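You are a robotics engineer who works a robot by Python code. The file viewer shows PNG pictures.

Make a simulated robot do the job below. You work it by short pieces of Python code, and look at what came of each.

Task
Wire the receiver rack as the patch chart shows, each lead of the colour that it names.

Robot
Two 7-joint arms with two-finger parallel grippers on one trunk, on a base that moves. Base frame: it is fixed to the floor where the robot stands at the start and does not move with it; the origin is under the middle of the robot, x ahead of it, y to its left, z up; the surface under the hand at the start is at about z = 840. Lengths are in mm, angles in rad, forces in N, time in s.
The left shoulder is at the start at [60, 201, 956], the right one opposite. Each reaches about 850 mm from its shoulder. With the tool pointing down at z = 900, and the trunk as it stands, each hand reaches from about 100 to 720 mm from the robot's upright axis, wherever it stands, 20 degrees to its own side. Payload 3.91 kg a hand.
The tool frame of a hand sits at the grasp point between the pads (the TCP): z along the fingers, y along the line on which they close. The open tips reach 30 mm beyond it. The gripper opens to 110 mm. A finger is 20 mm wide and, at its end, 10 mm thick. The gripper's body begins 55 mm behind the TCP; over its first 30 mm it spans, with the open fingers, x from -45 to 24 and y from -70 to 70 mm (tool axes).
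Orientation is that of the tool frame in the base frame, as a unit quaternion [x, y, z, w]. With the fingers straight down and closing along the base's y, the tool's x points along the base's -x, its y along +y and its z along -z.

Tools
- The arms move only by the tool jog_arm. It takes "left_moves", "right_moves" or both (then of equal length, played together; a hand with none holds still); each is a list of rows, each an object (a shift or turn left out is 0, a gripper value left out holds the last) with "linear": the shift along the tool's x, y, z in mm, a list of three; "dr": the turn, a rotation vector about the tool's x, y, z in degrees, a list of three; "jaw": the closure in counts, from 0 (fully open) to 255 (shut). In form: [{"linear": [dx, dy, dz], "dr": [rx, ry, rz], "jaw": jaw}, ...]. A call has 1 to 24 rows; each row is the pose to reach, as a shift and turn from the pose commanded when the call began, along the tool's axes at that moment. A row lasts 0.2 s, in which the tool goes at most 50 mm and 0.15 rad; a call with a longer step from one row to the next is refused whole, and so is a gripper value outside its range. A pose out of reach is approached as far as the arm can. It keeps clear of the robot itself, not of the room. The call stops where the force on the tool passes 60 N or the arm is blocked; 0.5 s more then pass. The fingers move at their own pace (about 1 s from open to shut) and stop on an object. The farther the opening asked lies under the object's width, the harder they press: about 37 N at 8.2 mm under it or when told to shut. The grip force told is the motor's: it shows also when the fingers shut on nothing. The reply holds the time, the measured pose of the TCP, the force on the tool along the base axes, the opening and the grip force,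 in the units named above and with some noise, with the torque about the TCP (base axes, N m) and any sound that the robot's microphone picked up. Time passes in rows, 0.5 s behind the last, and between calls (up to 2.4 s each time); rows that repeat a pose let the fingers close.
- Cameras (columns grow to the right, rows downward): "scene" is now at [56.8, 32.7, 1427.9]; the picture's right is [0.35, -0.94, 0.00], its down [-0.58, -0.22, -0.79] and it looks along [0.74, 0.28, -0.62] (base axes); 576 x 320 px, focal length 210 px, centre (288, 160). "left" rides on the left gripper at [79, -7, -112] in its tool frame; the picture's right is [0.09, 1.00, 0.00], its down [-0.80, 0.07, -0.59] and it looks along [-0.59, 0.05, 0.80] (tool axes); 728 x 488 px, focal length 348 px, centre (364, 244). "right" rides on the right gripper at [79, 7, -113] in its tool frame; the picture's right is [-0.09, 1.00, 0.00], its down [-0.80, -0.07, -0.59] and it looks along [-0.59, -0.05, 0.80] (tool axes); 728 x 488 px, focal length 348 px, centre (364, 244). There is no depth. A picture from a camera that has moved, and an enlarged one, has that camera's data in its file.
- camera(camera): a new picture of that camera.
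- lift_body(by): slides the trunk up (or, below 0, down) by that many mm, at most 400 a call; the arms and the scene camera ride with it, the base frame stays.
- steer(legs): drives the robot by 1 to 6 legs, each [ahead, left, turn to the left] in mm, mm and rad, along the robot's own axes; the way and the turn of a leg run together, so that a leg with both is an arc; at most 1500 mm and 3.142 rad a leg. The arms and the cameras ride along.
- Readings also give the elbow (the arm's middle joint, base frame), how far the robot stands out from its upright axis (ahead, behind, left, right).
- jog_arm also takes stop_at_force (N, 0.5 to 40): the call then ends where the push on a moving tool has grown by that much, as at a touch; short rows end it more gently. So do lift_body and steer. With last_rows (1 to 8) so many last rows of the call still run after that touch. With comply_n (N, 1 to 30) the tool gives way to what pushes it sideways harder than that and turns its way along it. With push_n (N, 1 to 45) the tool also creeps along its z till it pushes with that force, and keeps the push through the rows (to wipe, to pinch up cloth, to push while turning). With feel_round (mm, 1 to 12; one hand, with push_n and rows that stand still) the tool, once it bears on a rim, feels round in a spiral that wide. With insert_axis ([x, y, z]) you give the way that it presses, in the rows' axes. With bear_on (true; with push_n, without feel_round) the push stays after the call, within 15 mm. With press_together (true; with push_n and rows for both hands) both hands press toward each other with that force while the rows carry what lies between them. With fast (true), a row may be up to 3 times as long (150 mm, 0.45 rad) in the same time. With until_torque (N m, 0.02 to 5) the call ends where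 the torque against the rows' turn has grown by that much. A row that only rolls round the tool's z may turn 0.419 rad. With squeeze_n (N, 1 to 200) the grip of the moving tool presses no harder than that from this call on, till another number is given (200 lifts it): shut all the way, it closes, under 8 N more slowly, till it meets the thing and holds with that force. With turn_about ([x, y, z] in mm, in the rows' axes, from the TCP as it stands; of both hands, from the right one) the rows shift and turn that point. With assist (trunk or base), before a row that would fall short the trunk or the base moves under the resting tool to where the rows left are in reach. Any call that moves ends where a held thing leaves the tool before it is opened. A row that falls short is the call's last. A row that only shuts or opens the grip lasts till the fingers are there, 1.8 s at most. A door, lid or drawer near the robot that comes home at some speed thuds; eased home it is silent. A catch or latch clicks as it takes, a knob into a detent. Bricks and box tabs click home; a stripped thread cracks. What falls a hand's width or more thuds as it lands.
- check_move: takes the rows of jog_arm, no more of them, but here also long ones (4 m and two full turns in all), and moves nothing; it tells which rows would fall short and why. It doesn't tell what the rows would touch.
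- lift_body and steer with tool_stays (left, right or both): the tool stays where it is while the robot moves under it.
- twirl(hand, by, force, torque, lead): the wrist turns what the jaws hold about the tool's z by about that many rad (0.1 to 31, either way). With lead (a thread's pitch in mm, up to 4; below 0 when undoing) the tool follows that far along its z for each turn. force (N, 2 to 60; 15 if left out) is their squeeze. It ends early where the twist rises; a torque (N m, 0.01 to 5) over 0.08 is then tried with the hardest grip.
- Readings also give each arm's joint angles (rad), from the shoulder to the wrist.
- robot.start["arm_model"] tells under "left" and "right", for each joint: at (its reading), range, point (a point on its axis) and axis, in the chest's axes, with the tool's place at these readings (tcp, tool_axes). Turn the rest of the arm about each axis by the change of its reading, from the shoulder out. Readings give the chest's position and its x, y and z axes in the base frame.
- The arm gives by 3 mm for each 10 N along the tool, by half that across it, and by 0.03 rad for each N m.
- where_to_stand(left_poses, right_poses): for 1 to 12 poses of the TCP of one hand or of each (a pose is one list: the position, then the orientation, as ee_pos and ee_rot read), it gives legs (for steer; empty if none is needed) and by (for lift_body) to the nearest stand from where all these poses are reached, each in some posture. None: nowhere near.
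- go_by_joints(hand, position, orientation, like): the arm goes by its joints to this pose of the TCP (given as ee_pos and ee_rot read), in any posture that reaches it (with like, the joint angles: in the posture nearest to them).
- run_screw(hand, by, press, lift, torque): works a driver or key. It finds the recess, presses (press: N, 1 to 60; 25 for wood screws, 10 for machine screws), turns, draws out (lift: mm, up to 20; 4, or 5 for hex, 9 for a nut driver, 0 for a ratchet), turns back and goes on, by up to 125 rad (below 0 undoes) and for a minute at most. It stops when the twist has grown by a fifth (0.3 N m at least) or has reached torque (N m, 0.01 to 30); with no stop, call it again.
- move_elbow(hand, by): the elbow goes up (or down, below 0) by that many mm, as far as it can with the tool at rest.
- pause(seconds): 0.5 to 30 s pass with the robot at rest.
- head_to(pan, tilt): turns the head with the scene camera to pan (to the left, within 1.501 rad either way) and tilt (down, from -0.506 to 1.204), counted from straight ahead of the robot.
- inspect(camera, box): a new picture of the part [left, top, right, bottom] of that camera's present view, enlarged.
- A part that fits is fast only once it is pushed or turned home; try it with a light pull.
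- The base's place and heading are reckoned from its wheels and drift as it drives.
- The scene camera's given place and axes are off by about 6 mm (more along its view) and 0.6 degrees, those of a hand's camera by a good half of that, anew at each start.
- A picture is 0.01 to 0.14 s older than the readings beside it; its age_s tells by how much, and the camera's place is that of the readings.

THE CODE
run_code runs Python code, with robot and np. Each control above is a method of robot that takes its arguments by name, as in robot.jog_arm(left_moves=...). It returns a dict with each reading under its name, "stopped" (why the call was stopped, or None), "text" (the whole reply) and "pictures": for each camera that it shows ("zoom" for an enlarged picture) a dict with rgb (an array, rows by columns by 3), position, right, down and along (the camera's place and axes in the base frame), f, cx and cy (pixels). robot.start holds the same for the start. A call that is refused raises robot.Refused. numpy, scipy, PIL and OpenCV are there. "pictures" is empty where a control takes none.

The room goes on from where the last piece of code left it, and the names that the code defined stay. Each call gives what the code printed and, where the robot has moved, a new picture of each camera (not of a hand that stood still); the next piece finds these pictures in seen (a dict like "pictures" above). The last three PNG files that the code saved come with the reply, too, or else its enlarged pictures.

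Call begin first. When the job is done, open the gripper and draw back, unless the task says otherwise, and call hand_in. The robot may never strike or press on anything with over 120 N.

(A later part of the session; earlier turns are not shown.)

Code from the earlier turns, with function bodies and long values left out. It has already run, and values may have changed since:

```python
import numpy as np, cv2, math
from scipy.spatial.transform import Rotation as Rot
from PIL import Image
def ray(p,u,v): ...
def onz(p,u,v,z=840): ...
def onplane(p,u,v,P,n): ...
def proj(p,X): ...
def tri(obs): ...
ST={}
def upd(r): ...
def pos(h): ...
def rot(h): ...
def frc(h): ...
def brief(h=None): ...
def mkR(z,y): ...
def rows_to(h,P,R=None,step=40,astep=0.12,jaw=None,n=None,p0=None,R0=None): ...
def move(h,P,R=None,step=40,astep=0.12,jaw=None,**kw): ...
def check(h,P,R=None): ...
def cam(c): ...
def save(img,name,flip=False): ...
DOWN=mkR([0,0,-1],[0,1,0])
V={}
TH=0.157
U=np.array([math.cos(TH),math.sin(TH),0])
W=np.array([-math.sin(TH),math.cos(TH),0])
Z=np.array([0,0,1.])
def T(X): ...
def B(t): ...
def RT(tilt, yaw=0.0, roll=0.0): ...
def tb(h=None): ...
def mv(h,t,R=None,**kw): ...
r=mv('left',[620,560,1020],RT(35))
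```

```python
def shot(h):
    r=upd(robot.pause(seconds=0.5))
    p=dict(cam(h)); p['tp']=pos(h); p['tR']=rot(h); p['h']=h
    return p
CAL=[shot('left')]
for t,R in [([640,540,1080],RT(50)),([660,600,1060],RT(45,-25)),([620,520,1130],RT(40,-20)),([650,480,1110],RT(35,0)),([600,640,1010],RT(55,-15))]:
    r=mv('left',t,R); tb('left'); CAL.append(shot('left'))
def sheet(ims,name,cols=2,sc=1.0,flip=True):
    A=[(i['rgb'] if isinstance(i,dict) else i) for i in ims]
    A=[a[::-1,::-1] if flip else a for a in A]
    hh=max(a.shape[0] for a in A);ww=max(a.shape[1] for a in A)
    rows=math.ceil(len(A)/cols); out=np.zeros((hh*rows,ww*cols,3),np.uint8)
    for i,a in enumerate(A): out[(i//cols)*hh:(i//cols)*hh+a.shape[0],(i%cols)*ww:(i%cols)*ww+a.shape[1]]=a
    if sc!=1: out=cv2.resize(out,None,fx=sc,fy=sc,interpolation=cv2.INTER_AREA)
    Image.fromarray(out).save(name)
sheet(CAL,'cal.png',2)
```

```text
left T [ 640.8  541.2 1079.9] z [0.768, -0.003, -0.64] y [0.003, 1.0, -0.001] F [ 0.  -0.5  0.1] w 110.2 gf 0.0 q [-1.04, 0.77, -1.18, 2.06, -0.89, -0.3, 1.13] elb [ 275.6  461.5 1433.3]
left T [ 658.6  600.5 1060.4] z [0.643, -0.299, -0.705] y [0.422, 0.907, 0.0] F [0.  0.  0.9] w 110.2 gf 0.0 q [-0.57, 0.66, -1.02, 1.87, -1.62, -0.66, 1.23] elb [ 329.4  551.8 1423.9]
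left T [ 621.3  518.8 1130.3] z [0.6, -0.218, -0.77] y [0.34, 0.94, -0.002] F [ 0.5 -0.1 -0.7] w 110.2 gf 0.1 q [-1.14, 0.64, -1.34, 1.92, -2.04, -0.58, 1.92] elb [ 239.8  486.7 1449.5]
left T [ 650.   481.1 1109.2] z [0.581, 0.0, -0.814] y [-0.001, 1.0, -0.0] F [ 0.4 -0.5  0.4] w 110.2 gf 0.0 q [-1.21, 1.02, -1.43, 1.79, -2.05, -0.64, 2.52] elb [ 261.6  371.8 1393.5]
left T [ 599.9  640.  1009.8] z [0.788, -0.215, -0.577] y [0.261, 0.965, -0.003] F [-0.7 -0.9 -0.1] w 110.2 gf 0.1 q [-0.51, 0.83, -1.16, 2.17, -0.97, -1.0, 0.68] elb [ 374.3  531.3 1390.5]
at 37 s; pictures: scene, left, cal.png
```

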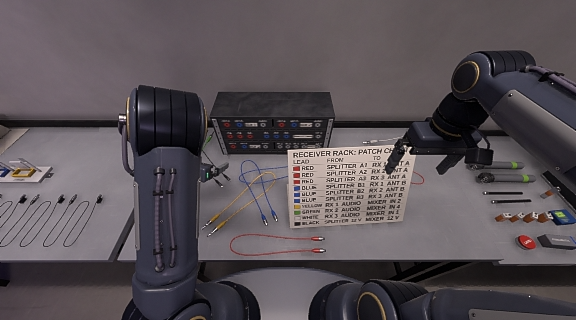

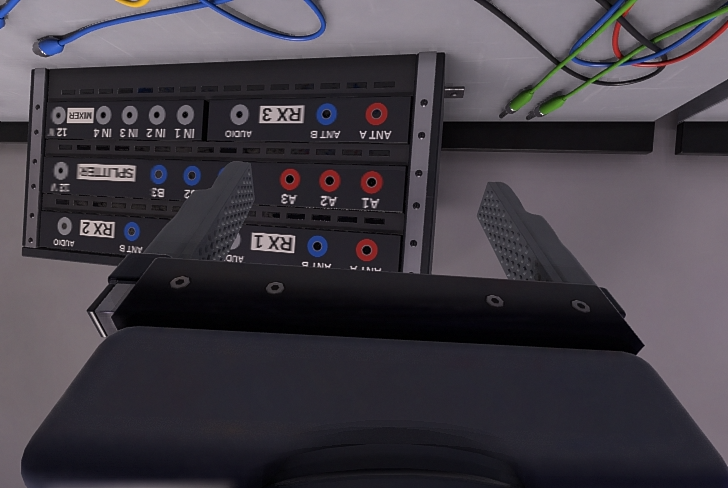

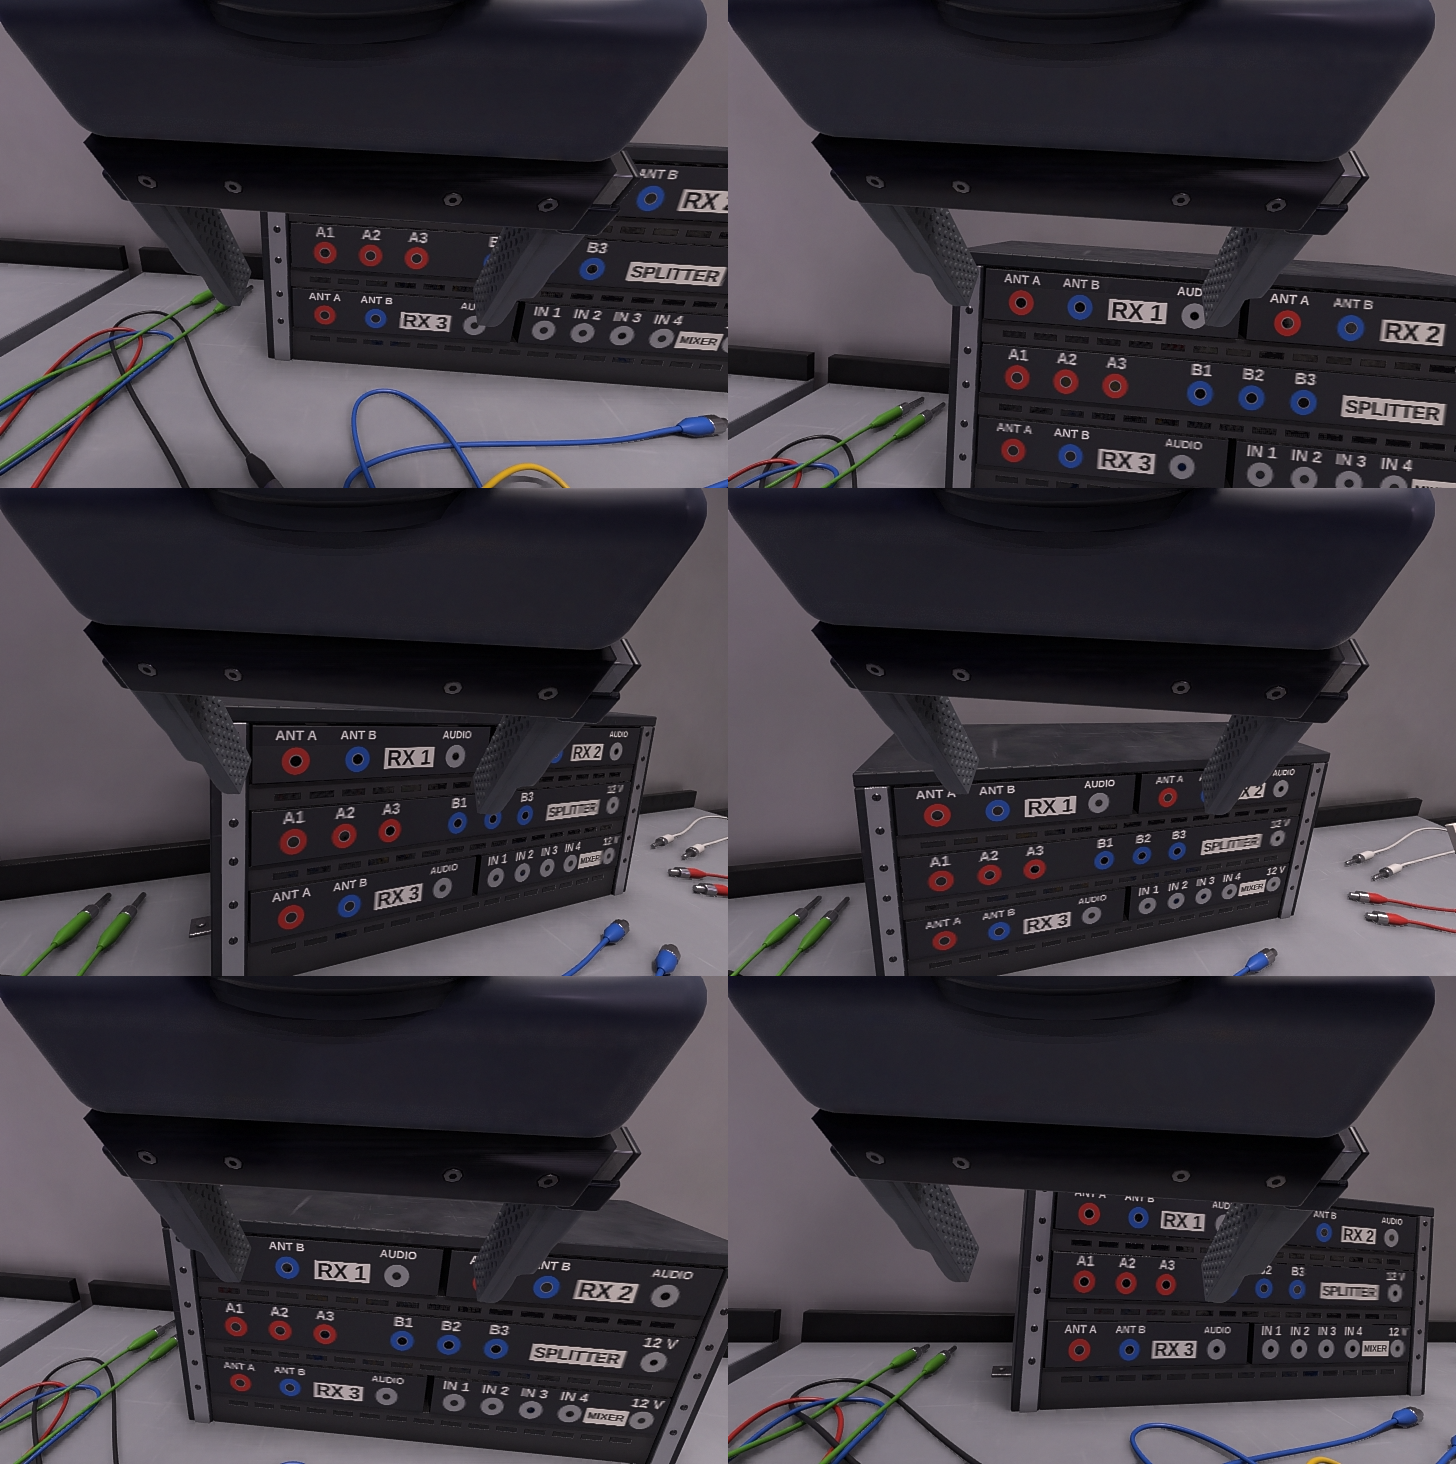

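```python
raw=[dict(A1=(325,252),A2=(370,255),A3=(416,258),B3=(592,269),R2B=(650,198),R3A=(324,314),R3B=(375,318),IN1=(543,330),IN2=(582,333),IN3=(622,336),IN4=(661,338)),
dict(R1A=(1021,302),R1B=(1080,307),R2A=(1287,323),R2B=(1350,328),A1=(1017,377),A2=(1066,381),A3=(1115,385),B1=(1200,393),B2=(1251,397),B3=(1303,402),R3A=(1013,450),R3B=(1070,456),R3U=(1182,466)),
dict(R1A=(296,761),R1B=(357,759),R1U=(455,756),R2U=(616,751),A1=(293,842),A2=(344,836),A3=(390,831),B1=(458,823),B3=(525,815),S12=(612,805),R3A=(291,917),R3B=(349,906),R3U=(442,888),IN1=(495,877),IN2=(522,872),IN3=(547,868),IN4=(570,863)),
dict(R1A=(937,815),R1B=(997,810),R1U=(1098,803),R2A=(1168,797),R2U=(1280,789),A1=(941,881),A2=(989,875),A3=(1034,869),B1=(1104,860),B2=(1142,855),B3=(1177,851),S12=(1277,838),R3A=(944,941),R3B=(999,931),R3U=(1091,915),IN1=(1147,906),IN2=(1176,901),IN3=(1203,896),IN4=(1229,891),M12=(1273,884)),
dict(R1B=(287,1267),R1U=(397,1275),R2B=(546,1287),R2U=(665,1296),A1=(236,1326),A2=(280,1330),A3=(325,1334),B1=(402,1341),B2=(448,1345),B3=(496,1349),S12=(654,1362),R3A=(240,1383),R3B=(290,1387),R3U=(386,1396),IN1=(454,1403),IN2=(492,1406),IN3=(530,1410),IN4=(569,1414),M12=(641,1420)),
dict(R1A=(1089,1213),R1B=(1138,1218),R2B=(1324,1232),R2U=(1391,1237),A1=(1084,1281),A2=(1126,1283),A3=(1166,1284),B3=(1297,1289),S12=(1394,1293),R3A=(1079,1350),R3B=(1129,1350),R3U=(1216,1349),IN1=(1270,1349),IN2=(1299,1349),IN3=(1326,1349),IN4=(1352,1349),M12=(1397,1349))]
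OBS=[]
for i,d in enumerate(raw):
    for n,(x,y) in d.items(): OBS.append([i,n,727-(x-728*(i%2)),487-(y-488*(i//2))])
names=sorted({o[1] for o in OBS})
SK={}
for n in names:
    X,e=tri([(CAL[i],u+.5,v+.5) for i,m,u,v in OBS if m==n]); SK[n]=X; print(n,T(X),np.round(e,1))
for p in CAL:
    Ri=p['tR'].inv()
    print(Ri.apply(p['position']-p['tp']),np.round(Ri.apply(p['right']),4).tolist(),np.round(Ri.apply(p['along']),4).tolist(),p['f'],p['cx'],p['cy'])
z=robot.inspect(camera='left',box=[260,80,420,200])['pictures']['zoom']; print(z['f'],z['cx'],z['cy'],z['rgb'].shape)
```

```text
A1 [785.1 602.3 958. ] [1.4 0.9 0.8 1.6 0.8 0.7]
A2 [785.5 561.2 957.8] [1.7 1.2 0.9 1.2 0.9 0.4]
A3 [785.6 520.  958.1] [1.8 1.4 0.6 0.9 1.2 0.7]
B1 [785.4 449.8 958.7] [1.1 0.7 0.8 1.3]
B2 [781.7 410.  961.2] [1.4 0.7 1.1]
B3 [786.8 366.7 958.1] [1.7 1.2 1.  0.9 1.3 1.1]
IN1 [787.1 395.  893.3] [1.6 1.9 0.9 1.5 1.2]
IN2 [787.1 359.2 893.4] [1.8 1.7 0.8 0.8 1. ]
IN3 [787.  323.7 893.3] [1.6 1.1 0.4 0.8 1.1]
IN4 [787.5 288.  893.5] [1.3 1.3 0.6 1.3 0.8]
M12 [787.7 223.3 893.7] [0.2 0.6 0.8]
R1A [ 785.7  602.3 1022.1] [0.7 0.  1.2 0.6]
R1B [ 786.7  553.5 1021.6] [0.6 0.6 1.  0.9 0.5]
R1U [ 787.6  459.1 1021.4] [1.  0.8 0.3]
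R2A [ 783.1  387.7 1023.8] [1. 1.]
R2B [ 786.8  336.9 1022.2] [1.  1.  0.9 0.8]
R2U [ 786.5  243.5 1023.1] [0.9 1.1 1.3 0.9]
R3A [784.4 602.2 894.4] [1.6 1.2 1.5 1.3 1.7 0.6]
R3B [785.9 553.1 893.6] [1.8 1.  1.2 1.5 1.3 0.5]
R3U [786.4 459.4 894.4] [0.9 0.8 0.9 1.5 0.6]
S12 [788.6 231.2 958.2] [0.8 0.7 1.4 1.1]
[  78.    -6.2 -113. ] [0.0872, 0.9962, -0.0014] [-0.5921, 0.0529, 0.8042] 348.2 364.0 244.0
[  78.1   -6.9 -112.8] [0.087, 0.9962, 0.001] [-0.5926, 0.0509, 0.8038] 348.2 364.0 244.0
[  77.5   -6.3 -111.3] [0.0888, 0.9961, 0.0032] [-0.5945, 0.0503, 0.8025] 348.2 364.0 244.0
[  79.2   -7.4 -112.2] [0.089, 0.996, -0.0029] [-0.5931, 0.0554, 0.8032] 348.2 364.0 244.0
[  79.2   -6.4 -114.4] [0.091, 0.9958, -0.0005] [-0.5909, 0.0543, 0.8049] 348.2 364.0 244.0
[  78.9   -6.8 -111.9] [0.0885, 0.9961, 0.001] [-0.5925, 0.0517, 0.804] 348.2 364.0 244.0
1415.8 461.6 666.9 (488, 728, 3)
at 37 s; pictures: 057_zoom.png
```

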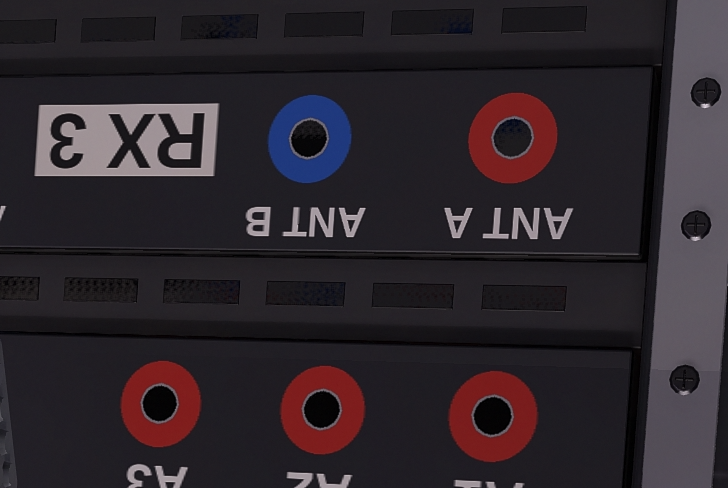

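```python
from scipy.optimize import least_squares
from scipy import ndimage as ndi
ps=[cam('left') for i in range(4)]
for p in ps: print(np.round(p['position'],2).tolist(),np.round(p['along'],5).tolist())
def ringfit(p,X,name,rad=10.5,uv=None):
    # rectify the neighbourhood onto the rack face and find the ring's centre
    s=0.25; n=61
    g=(np.arange(-n,n+1))*s
    a,b=np.meshgrid(g,g)
    if uv is not None: X=onplane(p,uv[0],uv[1],X,U)
    P=X[None,None,:]-a[...,None]*W-b[...,None]*Z
    d=P-np.array(p['position']); zz=d@np.array(p['along'])
    uu=p['cx']+p['f']*(d@np.array(p['right']))/zz-0.5; vv=p['cy']+p['f']*(d@np.array(p['down']))/zz-0.5
    im=cv2.remap(p['rgb'],uu.astype(np.float32),vv.astype(np.float32),cv2.INTER_LINEAR).astype(float)
    if name in('A1','A2','A3') or name.endswith('A'): f=im[...,0]-0.5*(im[...,1]+im[...,2])
    elif name in('B1','B2','B3') or name.endswith('B'): f=im[...,2]-im[...,0]
    else: f=np.minimum(im.mean(2),110)
    rr=np.hypot(a,b)
    m=48; c=slice(n-m,n+m+1); r2=rr[c,c]
    k=np.where((r2>5.2)&(r2<rad),1.0,0); k2=np.where(((r2>rad)&(r2<12))|(r2<4),1.0,0)
    K=k/k.sum()-k2/k2.sum()
    sc=cv2.matchTemplate(f.astype(np.float32),K.astype(np.float32),cv2.TM_CCORR)
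    j,i=np.unravel_index(sc.argmax(),sc.shape)
    off=np.array([i-(n-m),j-(n-m)])*s
    Xn=X-off[0]*W-off[1]*Z
    return proj(p,Xn),float(sc.max()),off,im.astype(np.uint8)
OB=[]
for i,n,u,v in OBS:
    uv,sc,off,im=ringfit(CAL[i],B([786,0,0])+T(SK[n])[1]*W+SK[n][2]*Z,n,uv=(u+.5,v+.5))
    OB.append((i,n,uv[0],uv[1]))
print(np.round([np.hypot(a[2]-b[2]-.5,a[3]-b[3]-.5) for a,b in zip(OB,OBS)],1))
def corr(p,e):
    q=dict(p); M=np.c_[p['right'],p['down'],p['along']]
    M2=M@Rot.from_rotvec(e[:3]).as_matrix()
    q['right'],q['down'],q['along']=M2.T; q['position']=np.array(p['position'])+M@e[3:6]
    return q
rowof={n:(2 if n[:2] in('R1','R2') else 0 if (n[:2] in('R3','IN') or n=='M12') else 1) for n in names}
def unpack(x):
    e=x[:6]; u0,dth=x[6:8]; zs=x[8:11]; vs=x[11:]
    return e,{n:B([u0-dth*(vs[k]-420),vs[k],zs[rowof[n]]]) for k,n in enumerate(names)}
def res(x):
    e,S=unpack(x); C=[corr(p,e) for p in CAL]
    return np.concatenate([proj(C[i],S[n])-[u,v] for i,n,u,v in OB]+[e[:3]/0.006*0.5,e[3:]/3*0.5])
x0=np.r_[np.zeros(6),786,0,894,958,1022,[T(SK[n])[1] for n in names]]
o=least_squares(res,x0,loss='soft_l1',f_scale=0.7)
e,S=unpack(o.x); print('rms',np.sqrt(np.mean(o.fun**2)),np.round(e,4).tolist(),o.x[6:11].tolist())
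for n in names: print(n,T(S[n]))
```

```text
[355.5, 733.7, 1009.9] [0.9983, -0.0556, 0.0193]
[355.5, 733.7, 1009.9] [0.9983, -0.0556, 0.0193]
[355.5, 733.7, 1009.9] [0.9983, -0.0556, 0.0193]
[355.5, 733.7, 1009.9] [0.9983, -0.0556, 0.0193]
[0.5 0.2 0.  0.4 0.  0.7 0.3 0.  0.5 1.  0.3 0.4 0.6 0.3 0.5 0.3 0.6 0.6 0.3 0.6 0.1 0.3 0.3 0.8 0.7 0.4 0.3 0.2 0.6 0.6 0.9 0.9 0.3 0.5 0.4 0.3 0.5
 0.5 0.2 0.6 0.1 0.  0.4 0.5 0.5 0.9 0.6 0.6 0.4 0.3 0.5 0.4 0.3 0.7 0.3 0.2 0.6 0.6 0.3 0.2 0.3 0.4 1.  0.3 0.6 0.5 0.3 0.5 0.7 0.6 0.7 0.9 0.6 0.5
 0.  0.8 0.3 0.4 0.9 0.  0.3 0.8 0.2 0.4 0.3 0.3 0.5 0.2 0.6 0.6 0.8 0.  0.3 0.7 0.7 0.7 1.1]
rms 0.2754288211047368 [-0.0045, 0.0063, 0.0047, -7.6708, 6.3268, -7.0694] [784.4075360537804, 0.005615008138797327, 900.8301614999817, 965.4163547298775, 1029.9194119125311]
A1 [783.4 598.8 965.4]
A2 [783.6 557.  965.4]
A3 [783.9 515.3 965.4]
B1 [784.3 444.8 965.4]
B2 [784.5 402.9 965.4]
B3 [784.7 361.  965.4]
IN1 [784.6 390.1 900.8]
IN2 [784.8 354.4 900.8]
IN3 [785.  318.6 900.8]
IN4 [785.2 282.8 900.8]
M12 [785.5 218.1 900.8]
R1A [ 783.4  598.8 1029.9]
R1B [ 783.7  549.  1029.9]
R1U [ 784.2  454.5 1029.9]
R2A [ 784.6  379.9 1029.9]
R2B [ 784.9  330.  1029.9]
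R2U [ 785.4  235.6 1029.9]
R3A [783.4 598.9 900.8]
R3B [783.7 549.1 900.8]
R3U [784.2 454.7 900.8]
S12 [785.5 226.  965.4]
at 37 s; pictures: none, as the robot has not moved
```

```python
AM=robot.start['arm_model']
def chestT():
    return np.array(ST['chest position'],float),np.array(ST['chest axes'],float).T
def fk(h,q,ch=None):
    m=AM[h]; Rm=np.eye(3); t=np.zeros(3); pts=[];axs=[]
    for i in range(7):
        pt=np.array(m['point'][i]); ax=np.array(m['axis'][i]); ax=ax/np.linalg.norm(ax)
        pts.append(Rm@pt+t); axs.append(Rm@ax)
        Ri=Rot.from_rotvec(ax*(q[i]-m['at'][i])).as_matrix()
        t=Rm@(pt-Ri@pt)+t; Rm=Rm@Ri
    P=Rm@np.array(m['tcp'])+t; R=Rm@np.array(m['tool_axes']).T
    c,C=ch or chestT()
    return c+C@P,C@R,[c+C@x for x in pts],[C@x for x in axs]
for h in('left','right'):
    P,R,pts,_=fk(h,ST[h+'_joint angles']); print(P-pos(h),np.round((Rot.from_matrix(R).inv()*rot(h)).as_rotvec(),3).tolist(),pts[3]-ST[h+'_elbow'])
def ik(h,P,R,q0,ch=None,it=60,margin=0.08):
    rg=np.array(AM[h]['range']); lo=rg[:,0]+margin; hi=rg[:,1]-margin
    q=np.clip(np.array(q0,float),lo,hi); Rm=R.as_matrix()
    for k in range(it):
        p,Rc,pts,axs=fk(h,q,ch)
        e=np.r_[(P-p)/300,Rot.from_matrix(Rm@Rc.T).as_rotvec()]
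        if np.linalg.norm(e)<1e-3: return q,True
        J=np.array([np.r_[np.cross(a,p-x)/300,a] for a,x in zip(axs,pts)]).T
        act=np.ones(7)
        for _ in range(3):
            Ja=J*act; dq=Ja.T@np.linalg.solve(Ja@Ja.T+0.003*np.eye(6),e)
            bad=((q<=lo+1e-6)&(dq<0))|((q>=hi-1e-6)&(dq>0))
            if not bad.any(): break
            act[bad]=0
        dq*=min(1,0.4/np.abs(dq).max()) if np.abs(dq).max()>0 else 0
        q=np.clip(q+dq,lo,hi)
    return q,False
def campose(h,Pc,look,roll):
    # tool pose which puts the hand camera at Pc looking at 'look'; roll 0 = picture upside down as in config A
    a=np.array(look,float)-Pc; a/=np.linalg.norm(a)
    d=Z-a*(Z@a); d/=np.linalg.norm(d); d=Rot.from_rotvec(a*math.radians(roll)).apply(d)
    Mc=np.c_[np.cross(d,a),d,a]
    s=1 if h=='left' else -1
    at=np.array([-0.5925,s*0.052,0.804]); rt=np.array([s*0.088,0.996,0]); rt-=at*(rt@at); rt/=np.linalg.norm(rt)
    Mt=np.c_[rt,np.cross(at,rt),at]
    # aim the free part of the picture (20 degrees above its centre) at the point
    R=Rot.from_matrix(Mc@Rot.from_euler('x',-20,degrees=True).as_matrix()@Mt.T)
    return Pc-R.apply([78.7,-s*6.7,-112.5]),R
for roll in(-90,-60,60,90):
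    P,R=campose('left',B([500,620,1110]),B([785,480,965]),roll)
    print(roll,T(P),np.round(T(R.as_matrix()[:,2]),2).tolist()); check('left',P,R)
```

```text
[-1.4 -1.6  0.7] [0.0, -0.001, -0.002] [ 0.6 -2.9  2.4]
[-0.6 -3.3  1.1] [-0.0, 0.004, -0.002] [ 0.3 -0.9 -0. ]
-90 [ 625.8  607.  1056.1] [0.66, -0.64, -0.4]
every row is in reach
-60 [ 631.3  597.7 1076. ] [0.62, -0.58, -0.53]
every row is in reach
60 [ 597.7  529.6 1075.6] [0.84, -0.14, -0.53]
every row is in reach
90 [ 587.   528.5 1055.7] [0.91, -0.13, -0.4]
every row is in reach
at 37 s; pictures: scene
```

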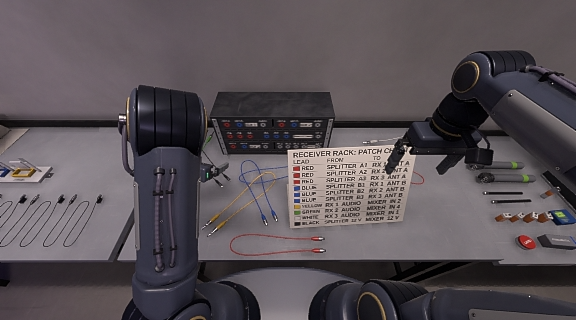

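```python
N0=len(CAL)
for Pc,roll in[([520,640,1110],-45),([520,640,1110],-90),([520,640,1130],-140),([520,640,1110],-45),([520,660,1110],45),([520,660,1100],90)]:
    P,R=campose('left',B(Pc),B([785,500,965]),roll)
    r=move('left',P,R); tb('left'); CAL.append(shot('left'))
    if r['stopped']: break
ims=[]
for p in CAL[N0:]:
    im=p['rgb'].copy(); q=corr(p,e)
    for n in names:
        uv=proj(q,S[n]); cv2.circle(im,(int(uv[0]),int(uv[1])),2,(0,255,0),-1)
    ims.append(im)
sheet(ims,'cal.png',2,flip=False)
```

```text
left T [ 650.8  605.9 1081.3] z [0.592, -0.536, -0.602] y [0.124, 0.798, -0.589] F [-0.6 -0.1  0.6] w 110.2 gf 0.0 q [-0.47, 0.69, -1.1, 1.8, -1.62, -1.08, 1.83] elb [ 347.9  564.5 1412.2]
left T [ 643.7  625.  1054. ] z [0.635, -0.654, -0.412] y [-0.323, 0.259, -0.91] F [0.5 0.4 0.2] w 110.2 gf 0.0 q [-0.19, 0.76, -0.93, 1.8, -1.45, -1.31, 2.33] elb [ 383.9  608.9 1379.3]
left T [ 620.1  619.  1037.1] z [0.748, -0.605, -0.273] y [-0.615, -0.476, -0.629] F [-0.1  0.4 -0.4] w 110.2 gf 0.0 q [-0.08, 0.74, -0.79, 1.98, -1.26, -1.34, 2.89] elb [ 384.6  634.2 1378. ]
left T [ 650.6  605.1 1082.9] z [0.59, -0.538, -0.602] y [0.129, 0.799, -0.588] F [-0.3 -1.  -1.1] w 110.2 gf 0.0 q [-0.46, 0.68, -1.08, 1.8, -1.63, -1.07, 1.82] elb [ 350.   567.4 1413.6]
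left T [ 614.6  565.9 1080.6] z [0.776, -0.232, -0.587] y [0.629, 0.37, 0.684] F [0.6 0.1 1. ] w 110.2 gf 0.1 q [-0.92, 0.7, -1.28, 2.15, -1.09, -0.71, -0.06] elb [ 287.   492.6 1437.5]
left T [ 599.3  561.  1049.9] z [0.9, -0.208, -0.384] y [0.316, -0.297, 0.901] F [ 0.6 -0.4 -0.5] w 110.2 gf 0.1 q [-0.88, 1.13, -1.33, 2.33, -0.54, -1.25, -0.97] elb [ 352.5  398.6 1351.9]
at 54 s; pictures: scene, left, cal.png
```

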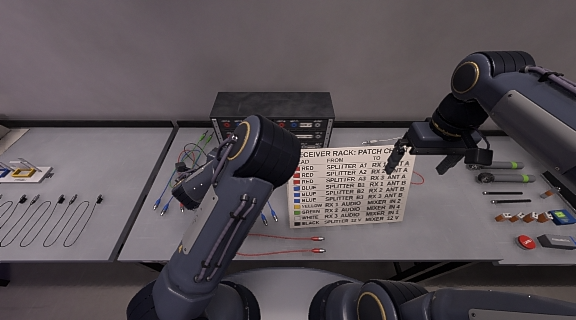

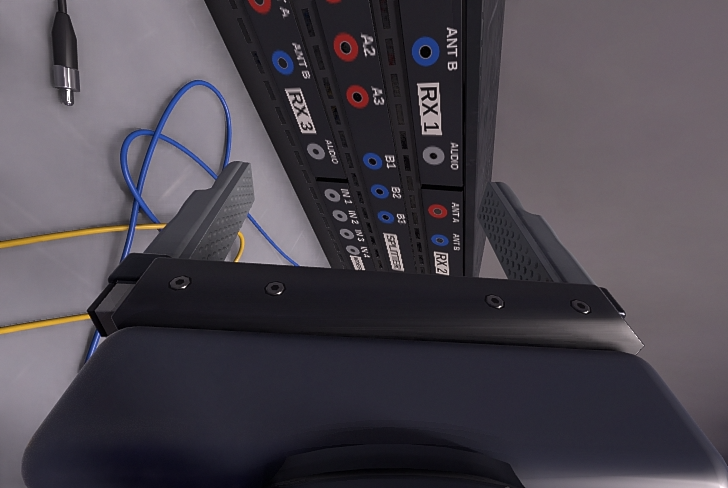

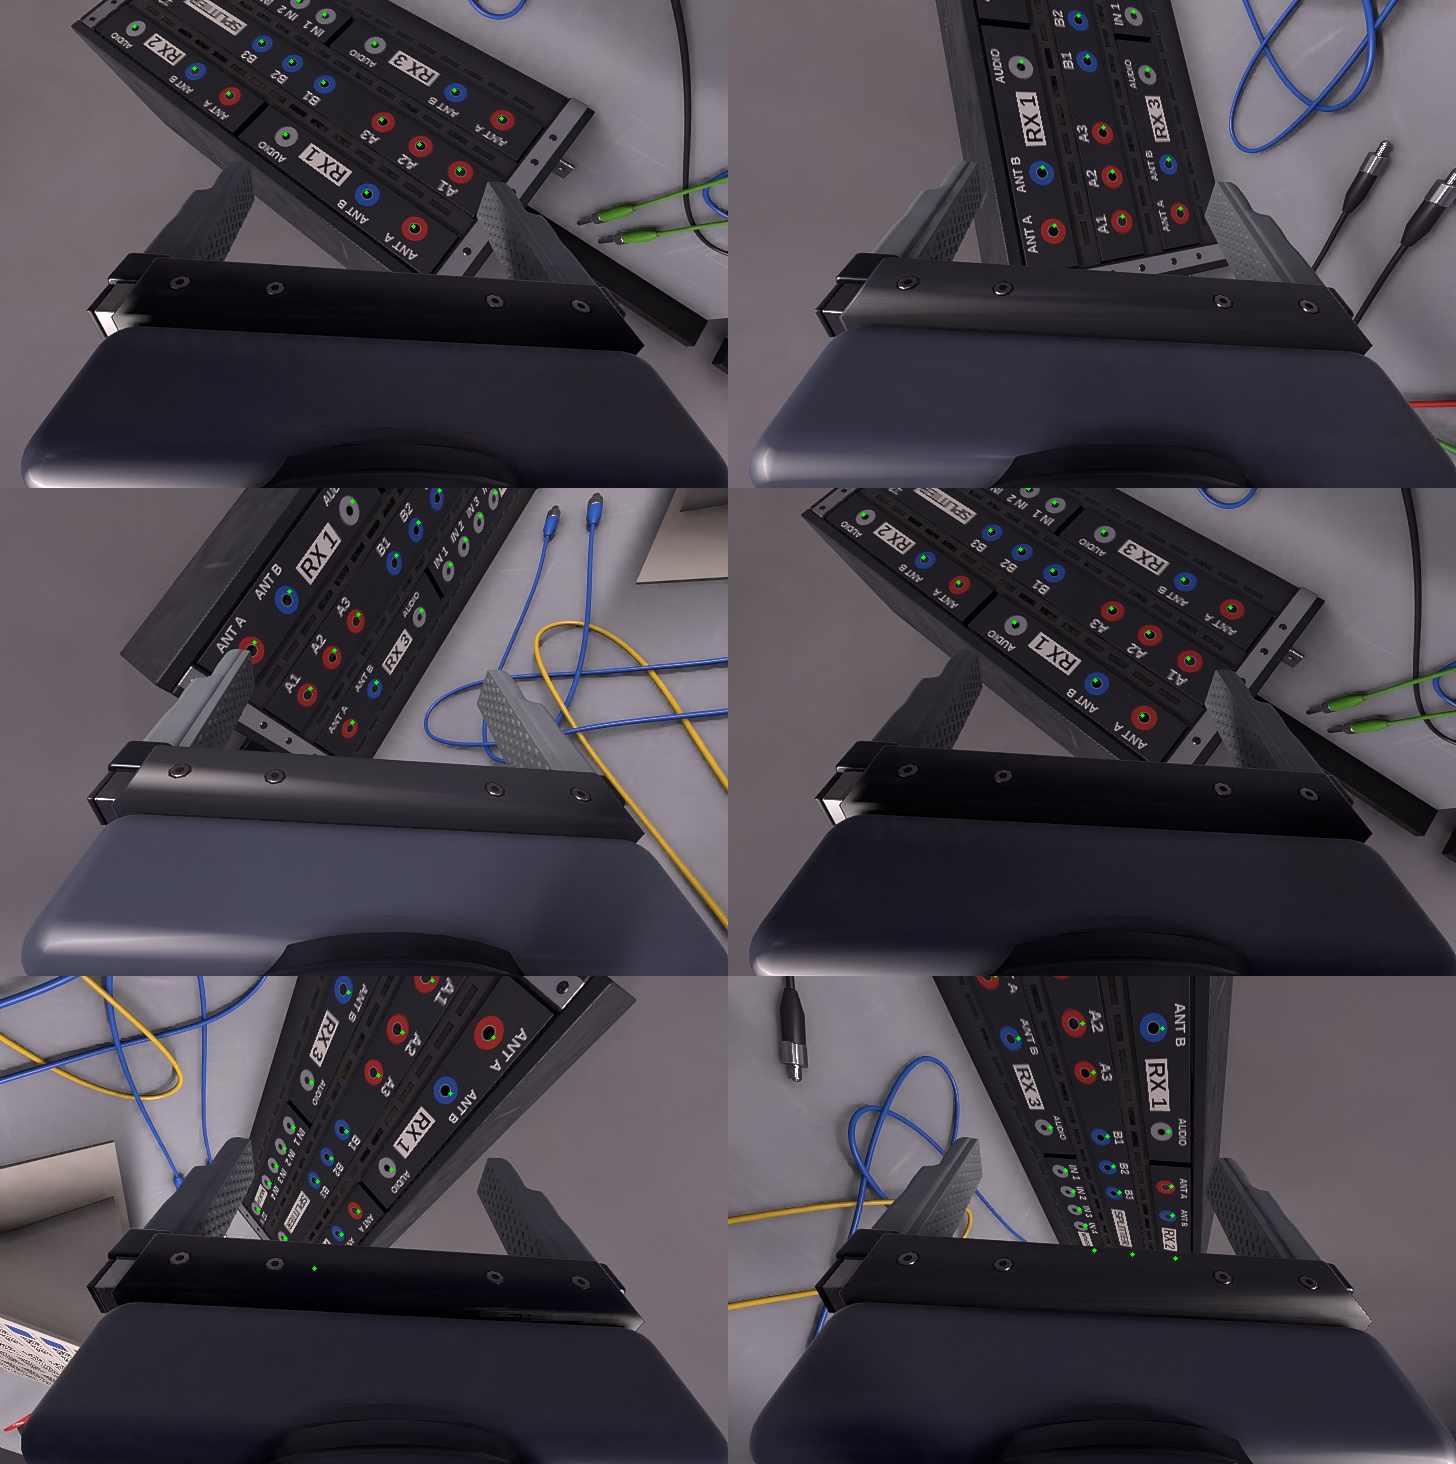

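```python
def visible(uv,open_=True):
    u,v=uv
    if not(12<u<716 and 12<v<240): return False
    if open_:
        if cv2.pointPolygonTest(np.array([[110,270],[215,150],[265,148],[265,225],[240,275]],np.float32),(float(u),float(v)),False)>=0: return False
        if cv2.pointPolygonTest(np.array([[465,170],[520,168],[630,290],[500,290],[465,225]],np.float32),(float(u),float(v)),False)>=0: return False
    return True
OB0=[o_ for o_ in OB if o_[0]<N0]
ee=e*0.5; SS={n:(S[n]+B([785.5,T(SK[n])[1],SK[n][2]]))/2 for n in names}
for it in range(3):
    OB=list(OB0)
    for i in range(N0,len(CAL)):
        q=corr(CAL[i],ee)
        for n in names:
            uv=proj(q,SS[n])
            if visible(uv) and T(SS[n])[1]>340:
                uv2,sc,off,im=ringfit(q,SS[n],n)
                if np.abs(off).max()<3.2: OB.append((i,n,*uv2))
    o=least_squares(res,o.x,loss='soft_l1',f_scale=0.5)
    ee,SS=unpack(o.x); print(len(OB),'rms',np.sqrt(np.mean(o.fun**2)),np.round(ee,4).tolist(),np.round(o.x[6:11],4).tolist())
rr=o.fun[:-6].reshape(-1,2)
for i in range(len(CAL)):
    m=[k for k,ob in enumerate(OB) if ob[0]==i]; print(i,len(m),np.round(rr[m].mean(0),2).tolist(),np.round(rr[m].std(0),2).tolist())
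for n in names: print(n,T(SS[n]))
```

```text
173 rms 0.42833223250481445 [-0.0008, 0.0018, 0.004, -2.9157, 4.8775, -6.6695] [784.0975, 0.0038, 897.7022, 962.4424, 1027.0457]
173 rms 0.4264982694201818 [-0.0009, 0.002, 0.0039, -2.9902, 4.848, -6.7048] [784.0869, 0.004, 897.7279, 962.4657, 1027.0671]
173 rms 0.42959580855541996 [-0.0007, 0.0017, 0.0039, -2.8775, 4.9051, -6.6665] [784.0771, 0.0039, 897.7205, 962.4554, 1027.0594]
0 11 [0.16, 0.25] [0.19, 0.24]
1 13 [-0.15, -0.13] [0.15, 0.13]
2 17 [-0.7, -0.84] [0.1, 0.31]
3 20 [-0.17, -0.04] [0.32, 0.16]
4 19 [0.18, 0.22] [0.31, 0.26]
5 17 [0.08, -0.22] [0.12, 0.1]
6 14 [-0.04, 0.01] [0.08, 0.07]
7 12 [0.69, 0.39] [0.11, 0.15]
8 11 [-0.69, 0.18] [0.23, 0.19]
9 14 [-0.31, -0.18] [0.16, 0.15]
10 13 [0.6, 0.57] [0.1, 0.11]
11 12 [0.42, -0.05] [0.07, 0.09]
A1 [783.4 601.8 962.5]
A2 [783.5 560.1 962.5]
A3 [783.7 518.4 962.5]
B1 [784.  447.7 962.5]
B2 [784.1 405.7 962.5]
B3 [784.3 364.  962.5]
IN1 [784.2 392.9 897.7]
IN2 [784.3 356.9 897.7]
IN3 [784.5 320.9 897.7]
IN4 [784.6 284.8 897.7]
M12 [784.9 219.8 897.7]
R1A [ 783.4  601.9 1027.1]
R1B [ 783.6  552.1 1027.1]
R1U [ 783.9  457.5 1027.1]
R2A [ 784.2  383.1 1027.1]
R2B [ 784.4  332.7 1027.1]
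R2U [ 784.8  238.1 1027.1]
R3A [783.4 601.9 897.7]
R3B [783.6 552.2 897.7]
R3U [783.9 457.6 897.7]
S12 [784.8 228.2 962.5]
at 54 s; pictures: none, as the robot has not moved
```

```python
EL=ee.copy()
# mean camera pose in the tool frame
def camtool(ps):
    P=np.mean([p['tR'].inv().apply(p['position']-p['tp']) for p in ps],0)
    R=Rot.concatenate([p['tR'].inv()*Rot.from_matrix(np.c_[p['right'],p['down'],p['along']]) for p in ps]).mean()
    M=R.as_matrix(); return dict(position=P,right=M[:,0],down=M[:,1],along=M[:,2],f=348.2,cx=364.,cy=244.)
CT=camtool(CAL); print(CT['position'],corr(CT,EL)['position'])
z=robot.inspect(camera='left',box=[200,140,290,230])['pictures']['zoom']
z2=robot.inspect(camera='left',box=[450,155,540,245])['pictures']['zoom']
ims=[]
for zz in(z,z2):
    im=np.clip(255*(zz['rgb']/255.)**0.6,0,255).astype(np.uint8)
    for c,col in((CT,(255,0,0)),(corr(CT,EL),(0,255,0))):
        c=dict(c,f=zz['f'],cx=zz['cx'],cy=zz['cy'])
        for x in(-10,10):
            for y in(-55.1,55.1):
                for zt in(30,10,-10):
                    uv=proj(c,[x,y,zt]); cv2.circle(im,(int(uv[0]),int(uv[1])),3,col,-1)
    ims.append(im)
sheet(ims,'tips.png',2,flip=False)
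def res2(x):
    e,S=unpack(x[:-2]); C=[corr(p,e) for p in CAL]; out=[]
    for i,n,u,v in OB:
        d=(proj(C[i],S[n])-[364,244])/348.2
        out.append(d*(1+x[-2]+x[-1]*(d@d))*348.2+[364,244]-[u,v])
    return np.concatenate(out+[e[:3]/0.006*0.5,e[3:]/3*0.5])
o2=least_squares(res2,np.r_[o.x,0,0],loss='soft_l1',f_scale=0.5); print(np.sqrt(np.mean(o2.fun**2)),np.round(o2.x[:11],4).tolist(),o2.x[-2:].tolist())
```

```text
[  78.9   -6.8 -112.4] [  78.7   -9.7 -120.7]
0.4211138702639165 [-0.003, 0.0031, 0.0043, -3.3713, 4.214, -4.036, 783.9085, 0.0037, 897.7953, 962.5229, 1027.0804] [-0.009609983719798472, 0.00028478658578369844]
at 54 s; pictures: tips.png
```

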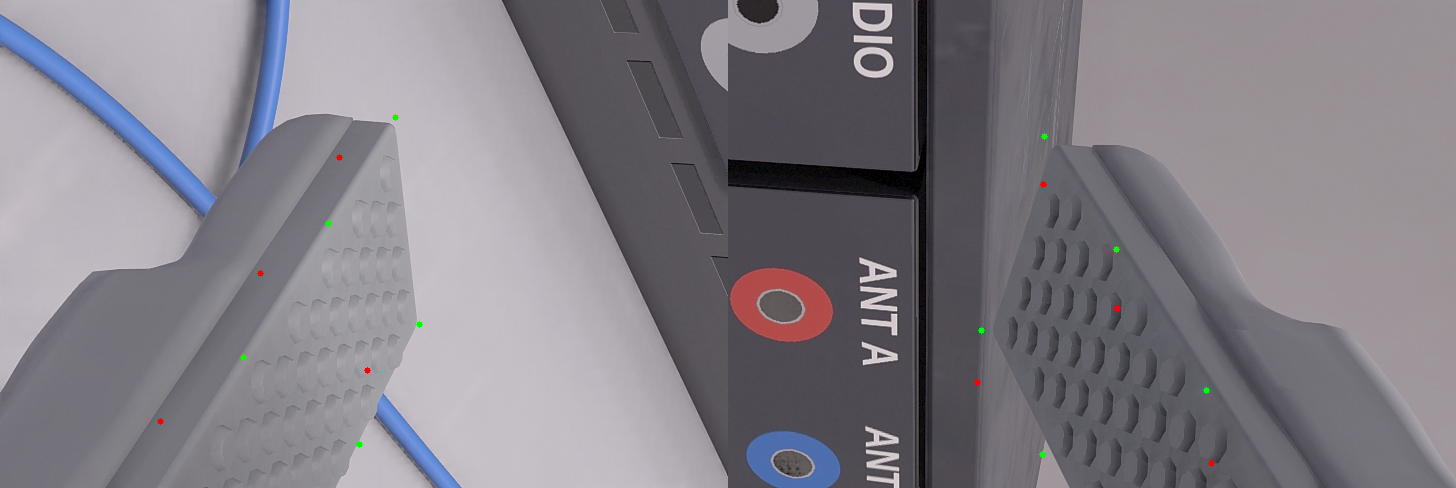

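```python
SOCK={n:SS[n].copy() for n in names}
ECORR={'left':EL,'right':np.zeros(6),'scene':np.zeros(6)}
def look(h,pause=True):
    if pause: upd(robot.pause(seconds=0.5))
    p=corr(cam(h),ECORR[h]); p['h']=h
    if h!='scene': p['tp']=pos(h); p['tR']=rot(h)
    return p
def zoom(h,box):
    p=corr(robot.inspect(camera=h,box=[float(b) for b in box])['pictures']['zoom'],ECORR[h]); p['h']=h; return p
def zoomat(h,p,X,half=45):
    uv=proj(p,X); Wd,Hh=(576,320) if h=='scene' else (728,488)
    hx=half*Wd/Hh; c=np.clip(uv,[hx,half],[Wd-hx,Hh-half])
    return zoom(h,[c[0]-hx,c[1]-half,c[0]+hx,c[1]+half])
def ortho(p,ur,vr,z=846,s=1.0,grid=50,gamma=0.8):
    us=np.arange(ur[1],ur[0],-s); vs=np.arange(vr[1],vr[0],-s)
    vv_,uu_=np.meshgrid(vs,us)
    P=uu_[...,None]*U+vv_[...,None]*W+z*Z
    d=P-np.array(p['position']); zz=np.maximum(d@np.array(p['along']),1e-3)
    a=p['cx']+p['f']*(d@np.array(p['right']))/zz-0.5; b=p['cy']+p['f']*(d@np.array(p['down']))/zz-0.5
    im=cv2.remap(p['rgb'],a.astype(np.float32),b.astype(np.float32),cv2.INTER_CUBIC)
    im=np.clip(255*(im/255.)**gamma,0,255).astype(np.uint8)
    if grid:
        ov=im.copy()
        for u in range(int(math.ceil(ur[0]/grid)*grid),int(ur[1])+1,grid):
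            y=int(round((ur[1]-u)/s)); cv2.line(ov,(0,y),(im.shape[1],y),(255,255,0),1); cv2.putText(im,str(u),(2,y-2),0,0.4,(255,255,255),1); cv2.putText(ov,str(u),(2,y-2),0,0.4,(255,255,255),1)
        for v in range(int(math.ceil(vr[0]/grid)*grid),int(vr[1])+1,grid):
            x=int(round((vr[1]-v)/s)); cv2.line(ov,(x,0),(x,im.shape[0]),(255,255,0),1); cv2.putText(im,str(v),(x+2,12),0,0.4,(255,255,255),1); cv2.putText(ov,str(v),(x+2,12),0,0.4,(255,255,255),1)
        im=cv2.addWeighted(im,0.75,ov,0.25,0)
    return im
r=mv('left',[560,620,1120],RT(30)); 
r=mv('left',[480,560,1080],RT(0)); tb('left'); t1=look('left')
save(ortho(t1,(320,720),(330,900),s=0.7),'o1.png')
r=mv('left',[560,760,1080],RT(0)); tb('left'); t2=look('left')
save(ortho(t2,(420,800),(520,980),s=0.6),'o2.png')
```

```text
left T [ 479.3  559.  1078.1] z [-0.004, 0.004, -1.0] y [-0.001, 1.0, 0.004] F [-0.3 -0.2  0.1] w 110.2 gf 0.0 q [-0.96, 0.36, -0.94, 1.99, -0.07, 0.95, 0.09] elb [ 225.2  579.2 1464.6]
left T [ 560.3  760.4 1080.2] z [0.0, 0.0, -1.0] y [0.001, 1.0, 0.0] F [-0.3  0.1 -0.2] w 110.2 gf 0.2 q [-0.29, 0.52, -0.87, 1.52, 0.09, 1.1, -0.52] elb [ 319.   623.7 1428. ]
at 62 s; pictures: scene, left, o1.png, o2.png
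```

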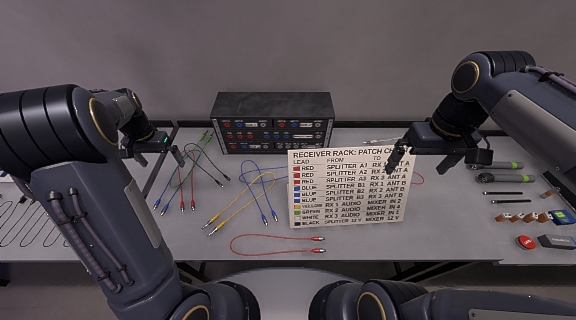

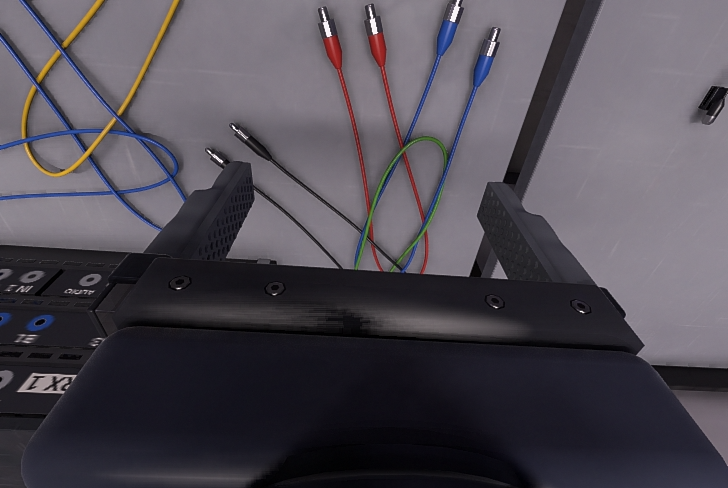

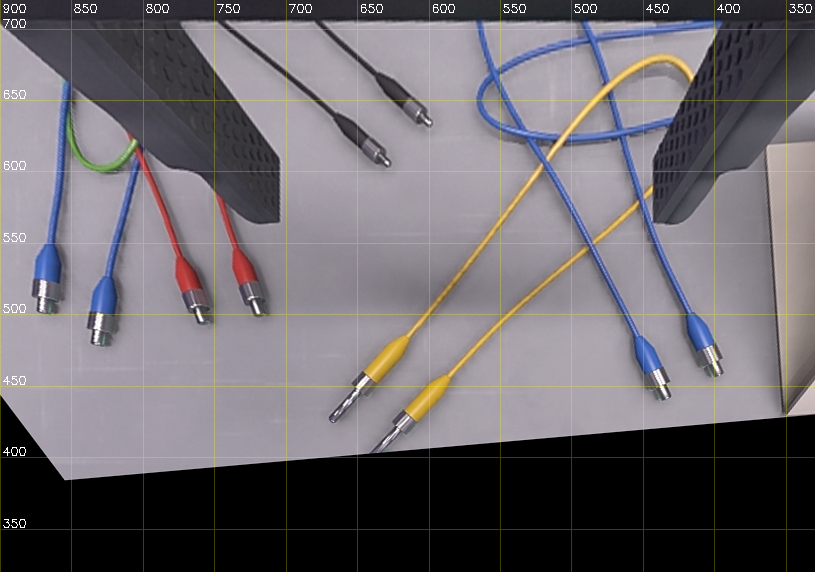

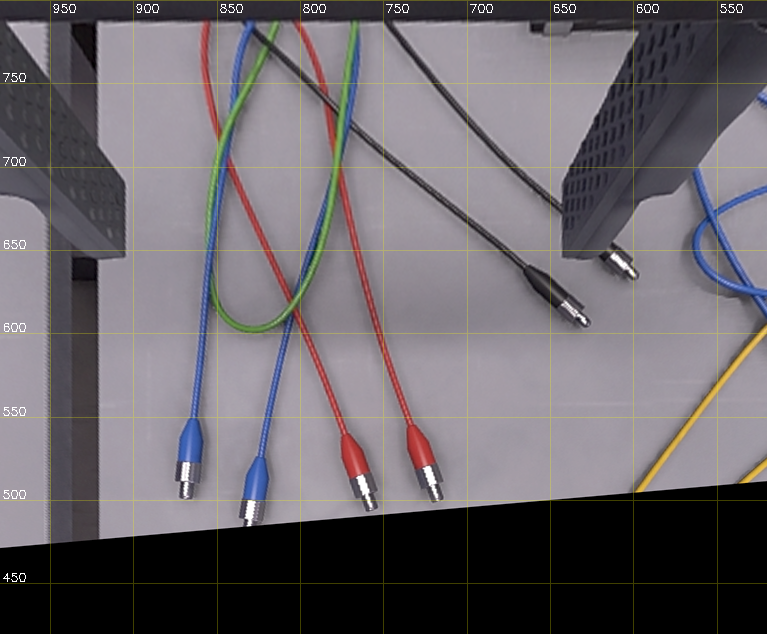

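```python
za=zoomat('left',t2,B([520,745,847]),42)
zb=zoomat('left',t2,B([630,635,847]),42)
r=mv('left',[560,640,930],RT(30)); r=mv('left',[500,600,940],RT(25,-20)); tb('left'); t3=look('left')
zc=zoomat('left',t3,B([455,635,847]),70)
zd=zoomat('left',t3,B([630,635,847]),42)
sheet([za,zb,zc,zd],'z.png',2)
```

```text
left T [499.4 599.4 938.3] z [0.396, -0.146, -0.907] y [0.348, 0.937, 0.001] F [0.4 0.6 1. ] w 110.2 gf 0.1 q [0.1, 0.47, -0.16, 2.3, 0.13, -0.06, -0.78] elb [ 307.2  686.7 1411.4]
at 65 s; pictures: scene, left, z.png
```

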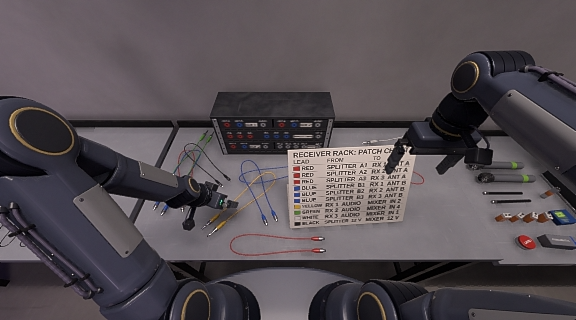

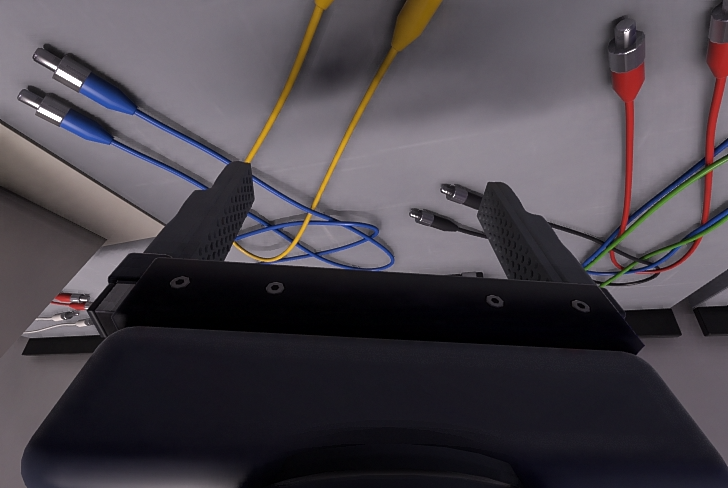

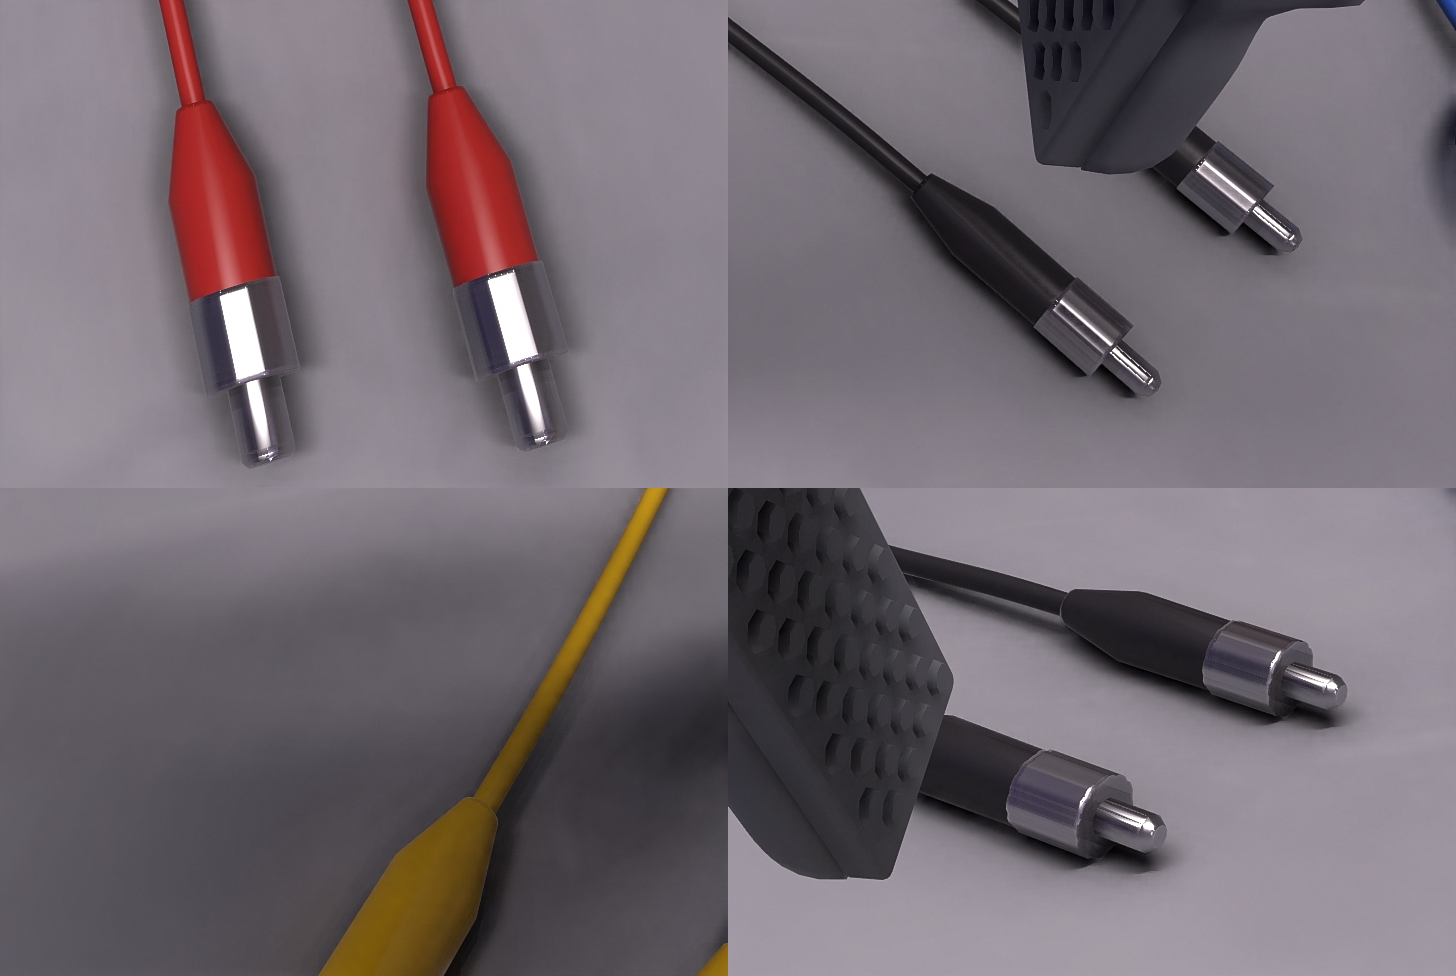

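```python
def fl(x,y,Wd=728,Hh=488): return (Wd-(x%Wd)-0.5,Hh-(y%Hh)-0.5)
X,e_=tri([(zb,*fl(1155,392)),(zd,*fl(1159,833))]); print(T(X),e_)
X,e_=tri([(zb,*fl(1298,247)),(zd,*fl(1341,693))]); print(T(X),e_)
zc_=X[2]
for nm,pp,pts in(('black',zb,[(1155,392),(1110,349),(1055,299),(982,233),(924,183)]),('red',za,[(266,466),(253,381),(232,287),(213,195),(195,105)])):
    Q=[onz(pp,*fl(*x),zc_) for x in pts]; print(nm,[round(float(np.linalg.norm(q-Q[0])),1) for q in Q])
def dist(pp,a,b,z): return round(float(np.linalg.norm(onz(pp,*fl(*a),z)-onz(pp,*fl(*b),z))),1)
print('red collar',dist(za,(197,345),(289,322),zc_),'boot',dist(za,(179,255),(267,235),zc_),'pin',dist(za,(233,425),(290,411),zc_))
print('blk collar',dist(zb,(1060,350),(1104,302),zc_),'pin',dist(zb,(1120,378),(1140,356),zc_))
zz=zoomat('left',t3,B([462,440,847]),60)
sheet([zz],'z.png',1)
```

```text
[603.9 627.5 847.1] [0.1293059575027106, 0.12930595750266252]
[632.4 598.5 846.9] [0.4028530484816119, 0.40285304848181963]
black [0.0, 9.7, 21.5, 37.8, 50.9]
red [0.0, 10.5, 22.8, 35.4, 48.3]
red collar 13.9 boot 13.6 pin 8.4
blk collar 12.8 pin 5.8
at 65 s; pictures: z.png
```

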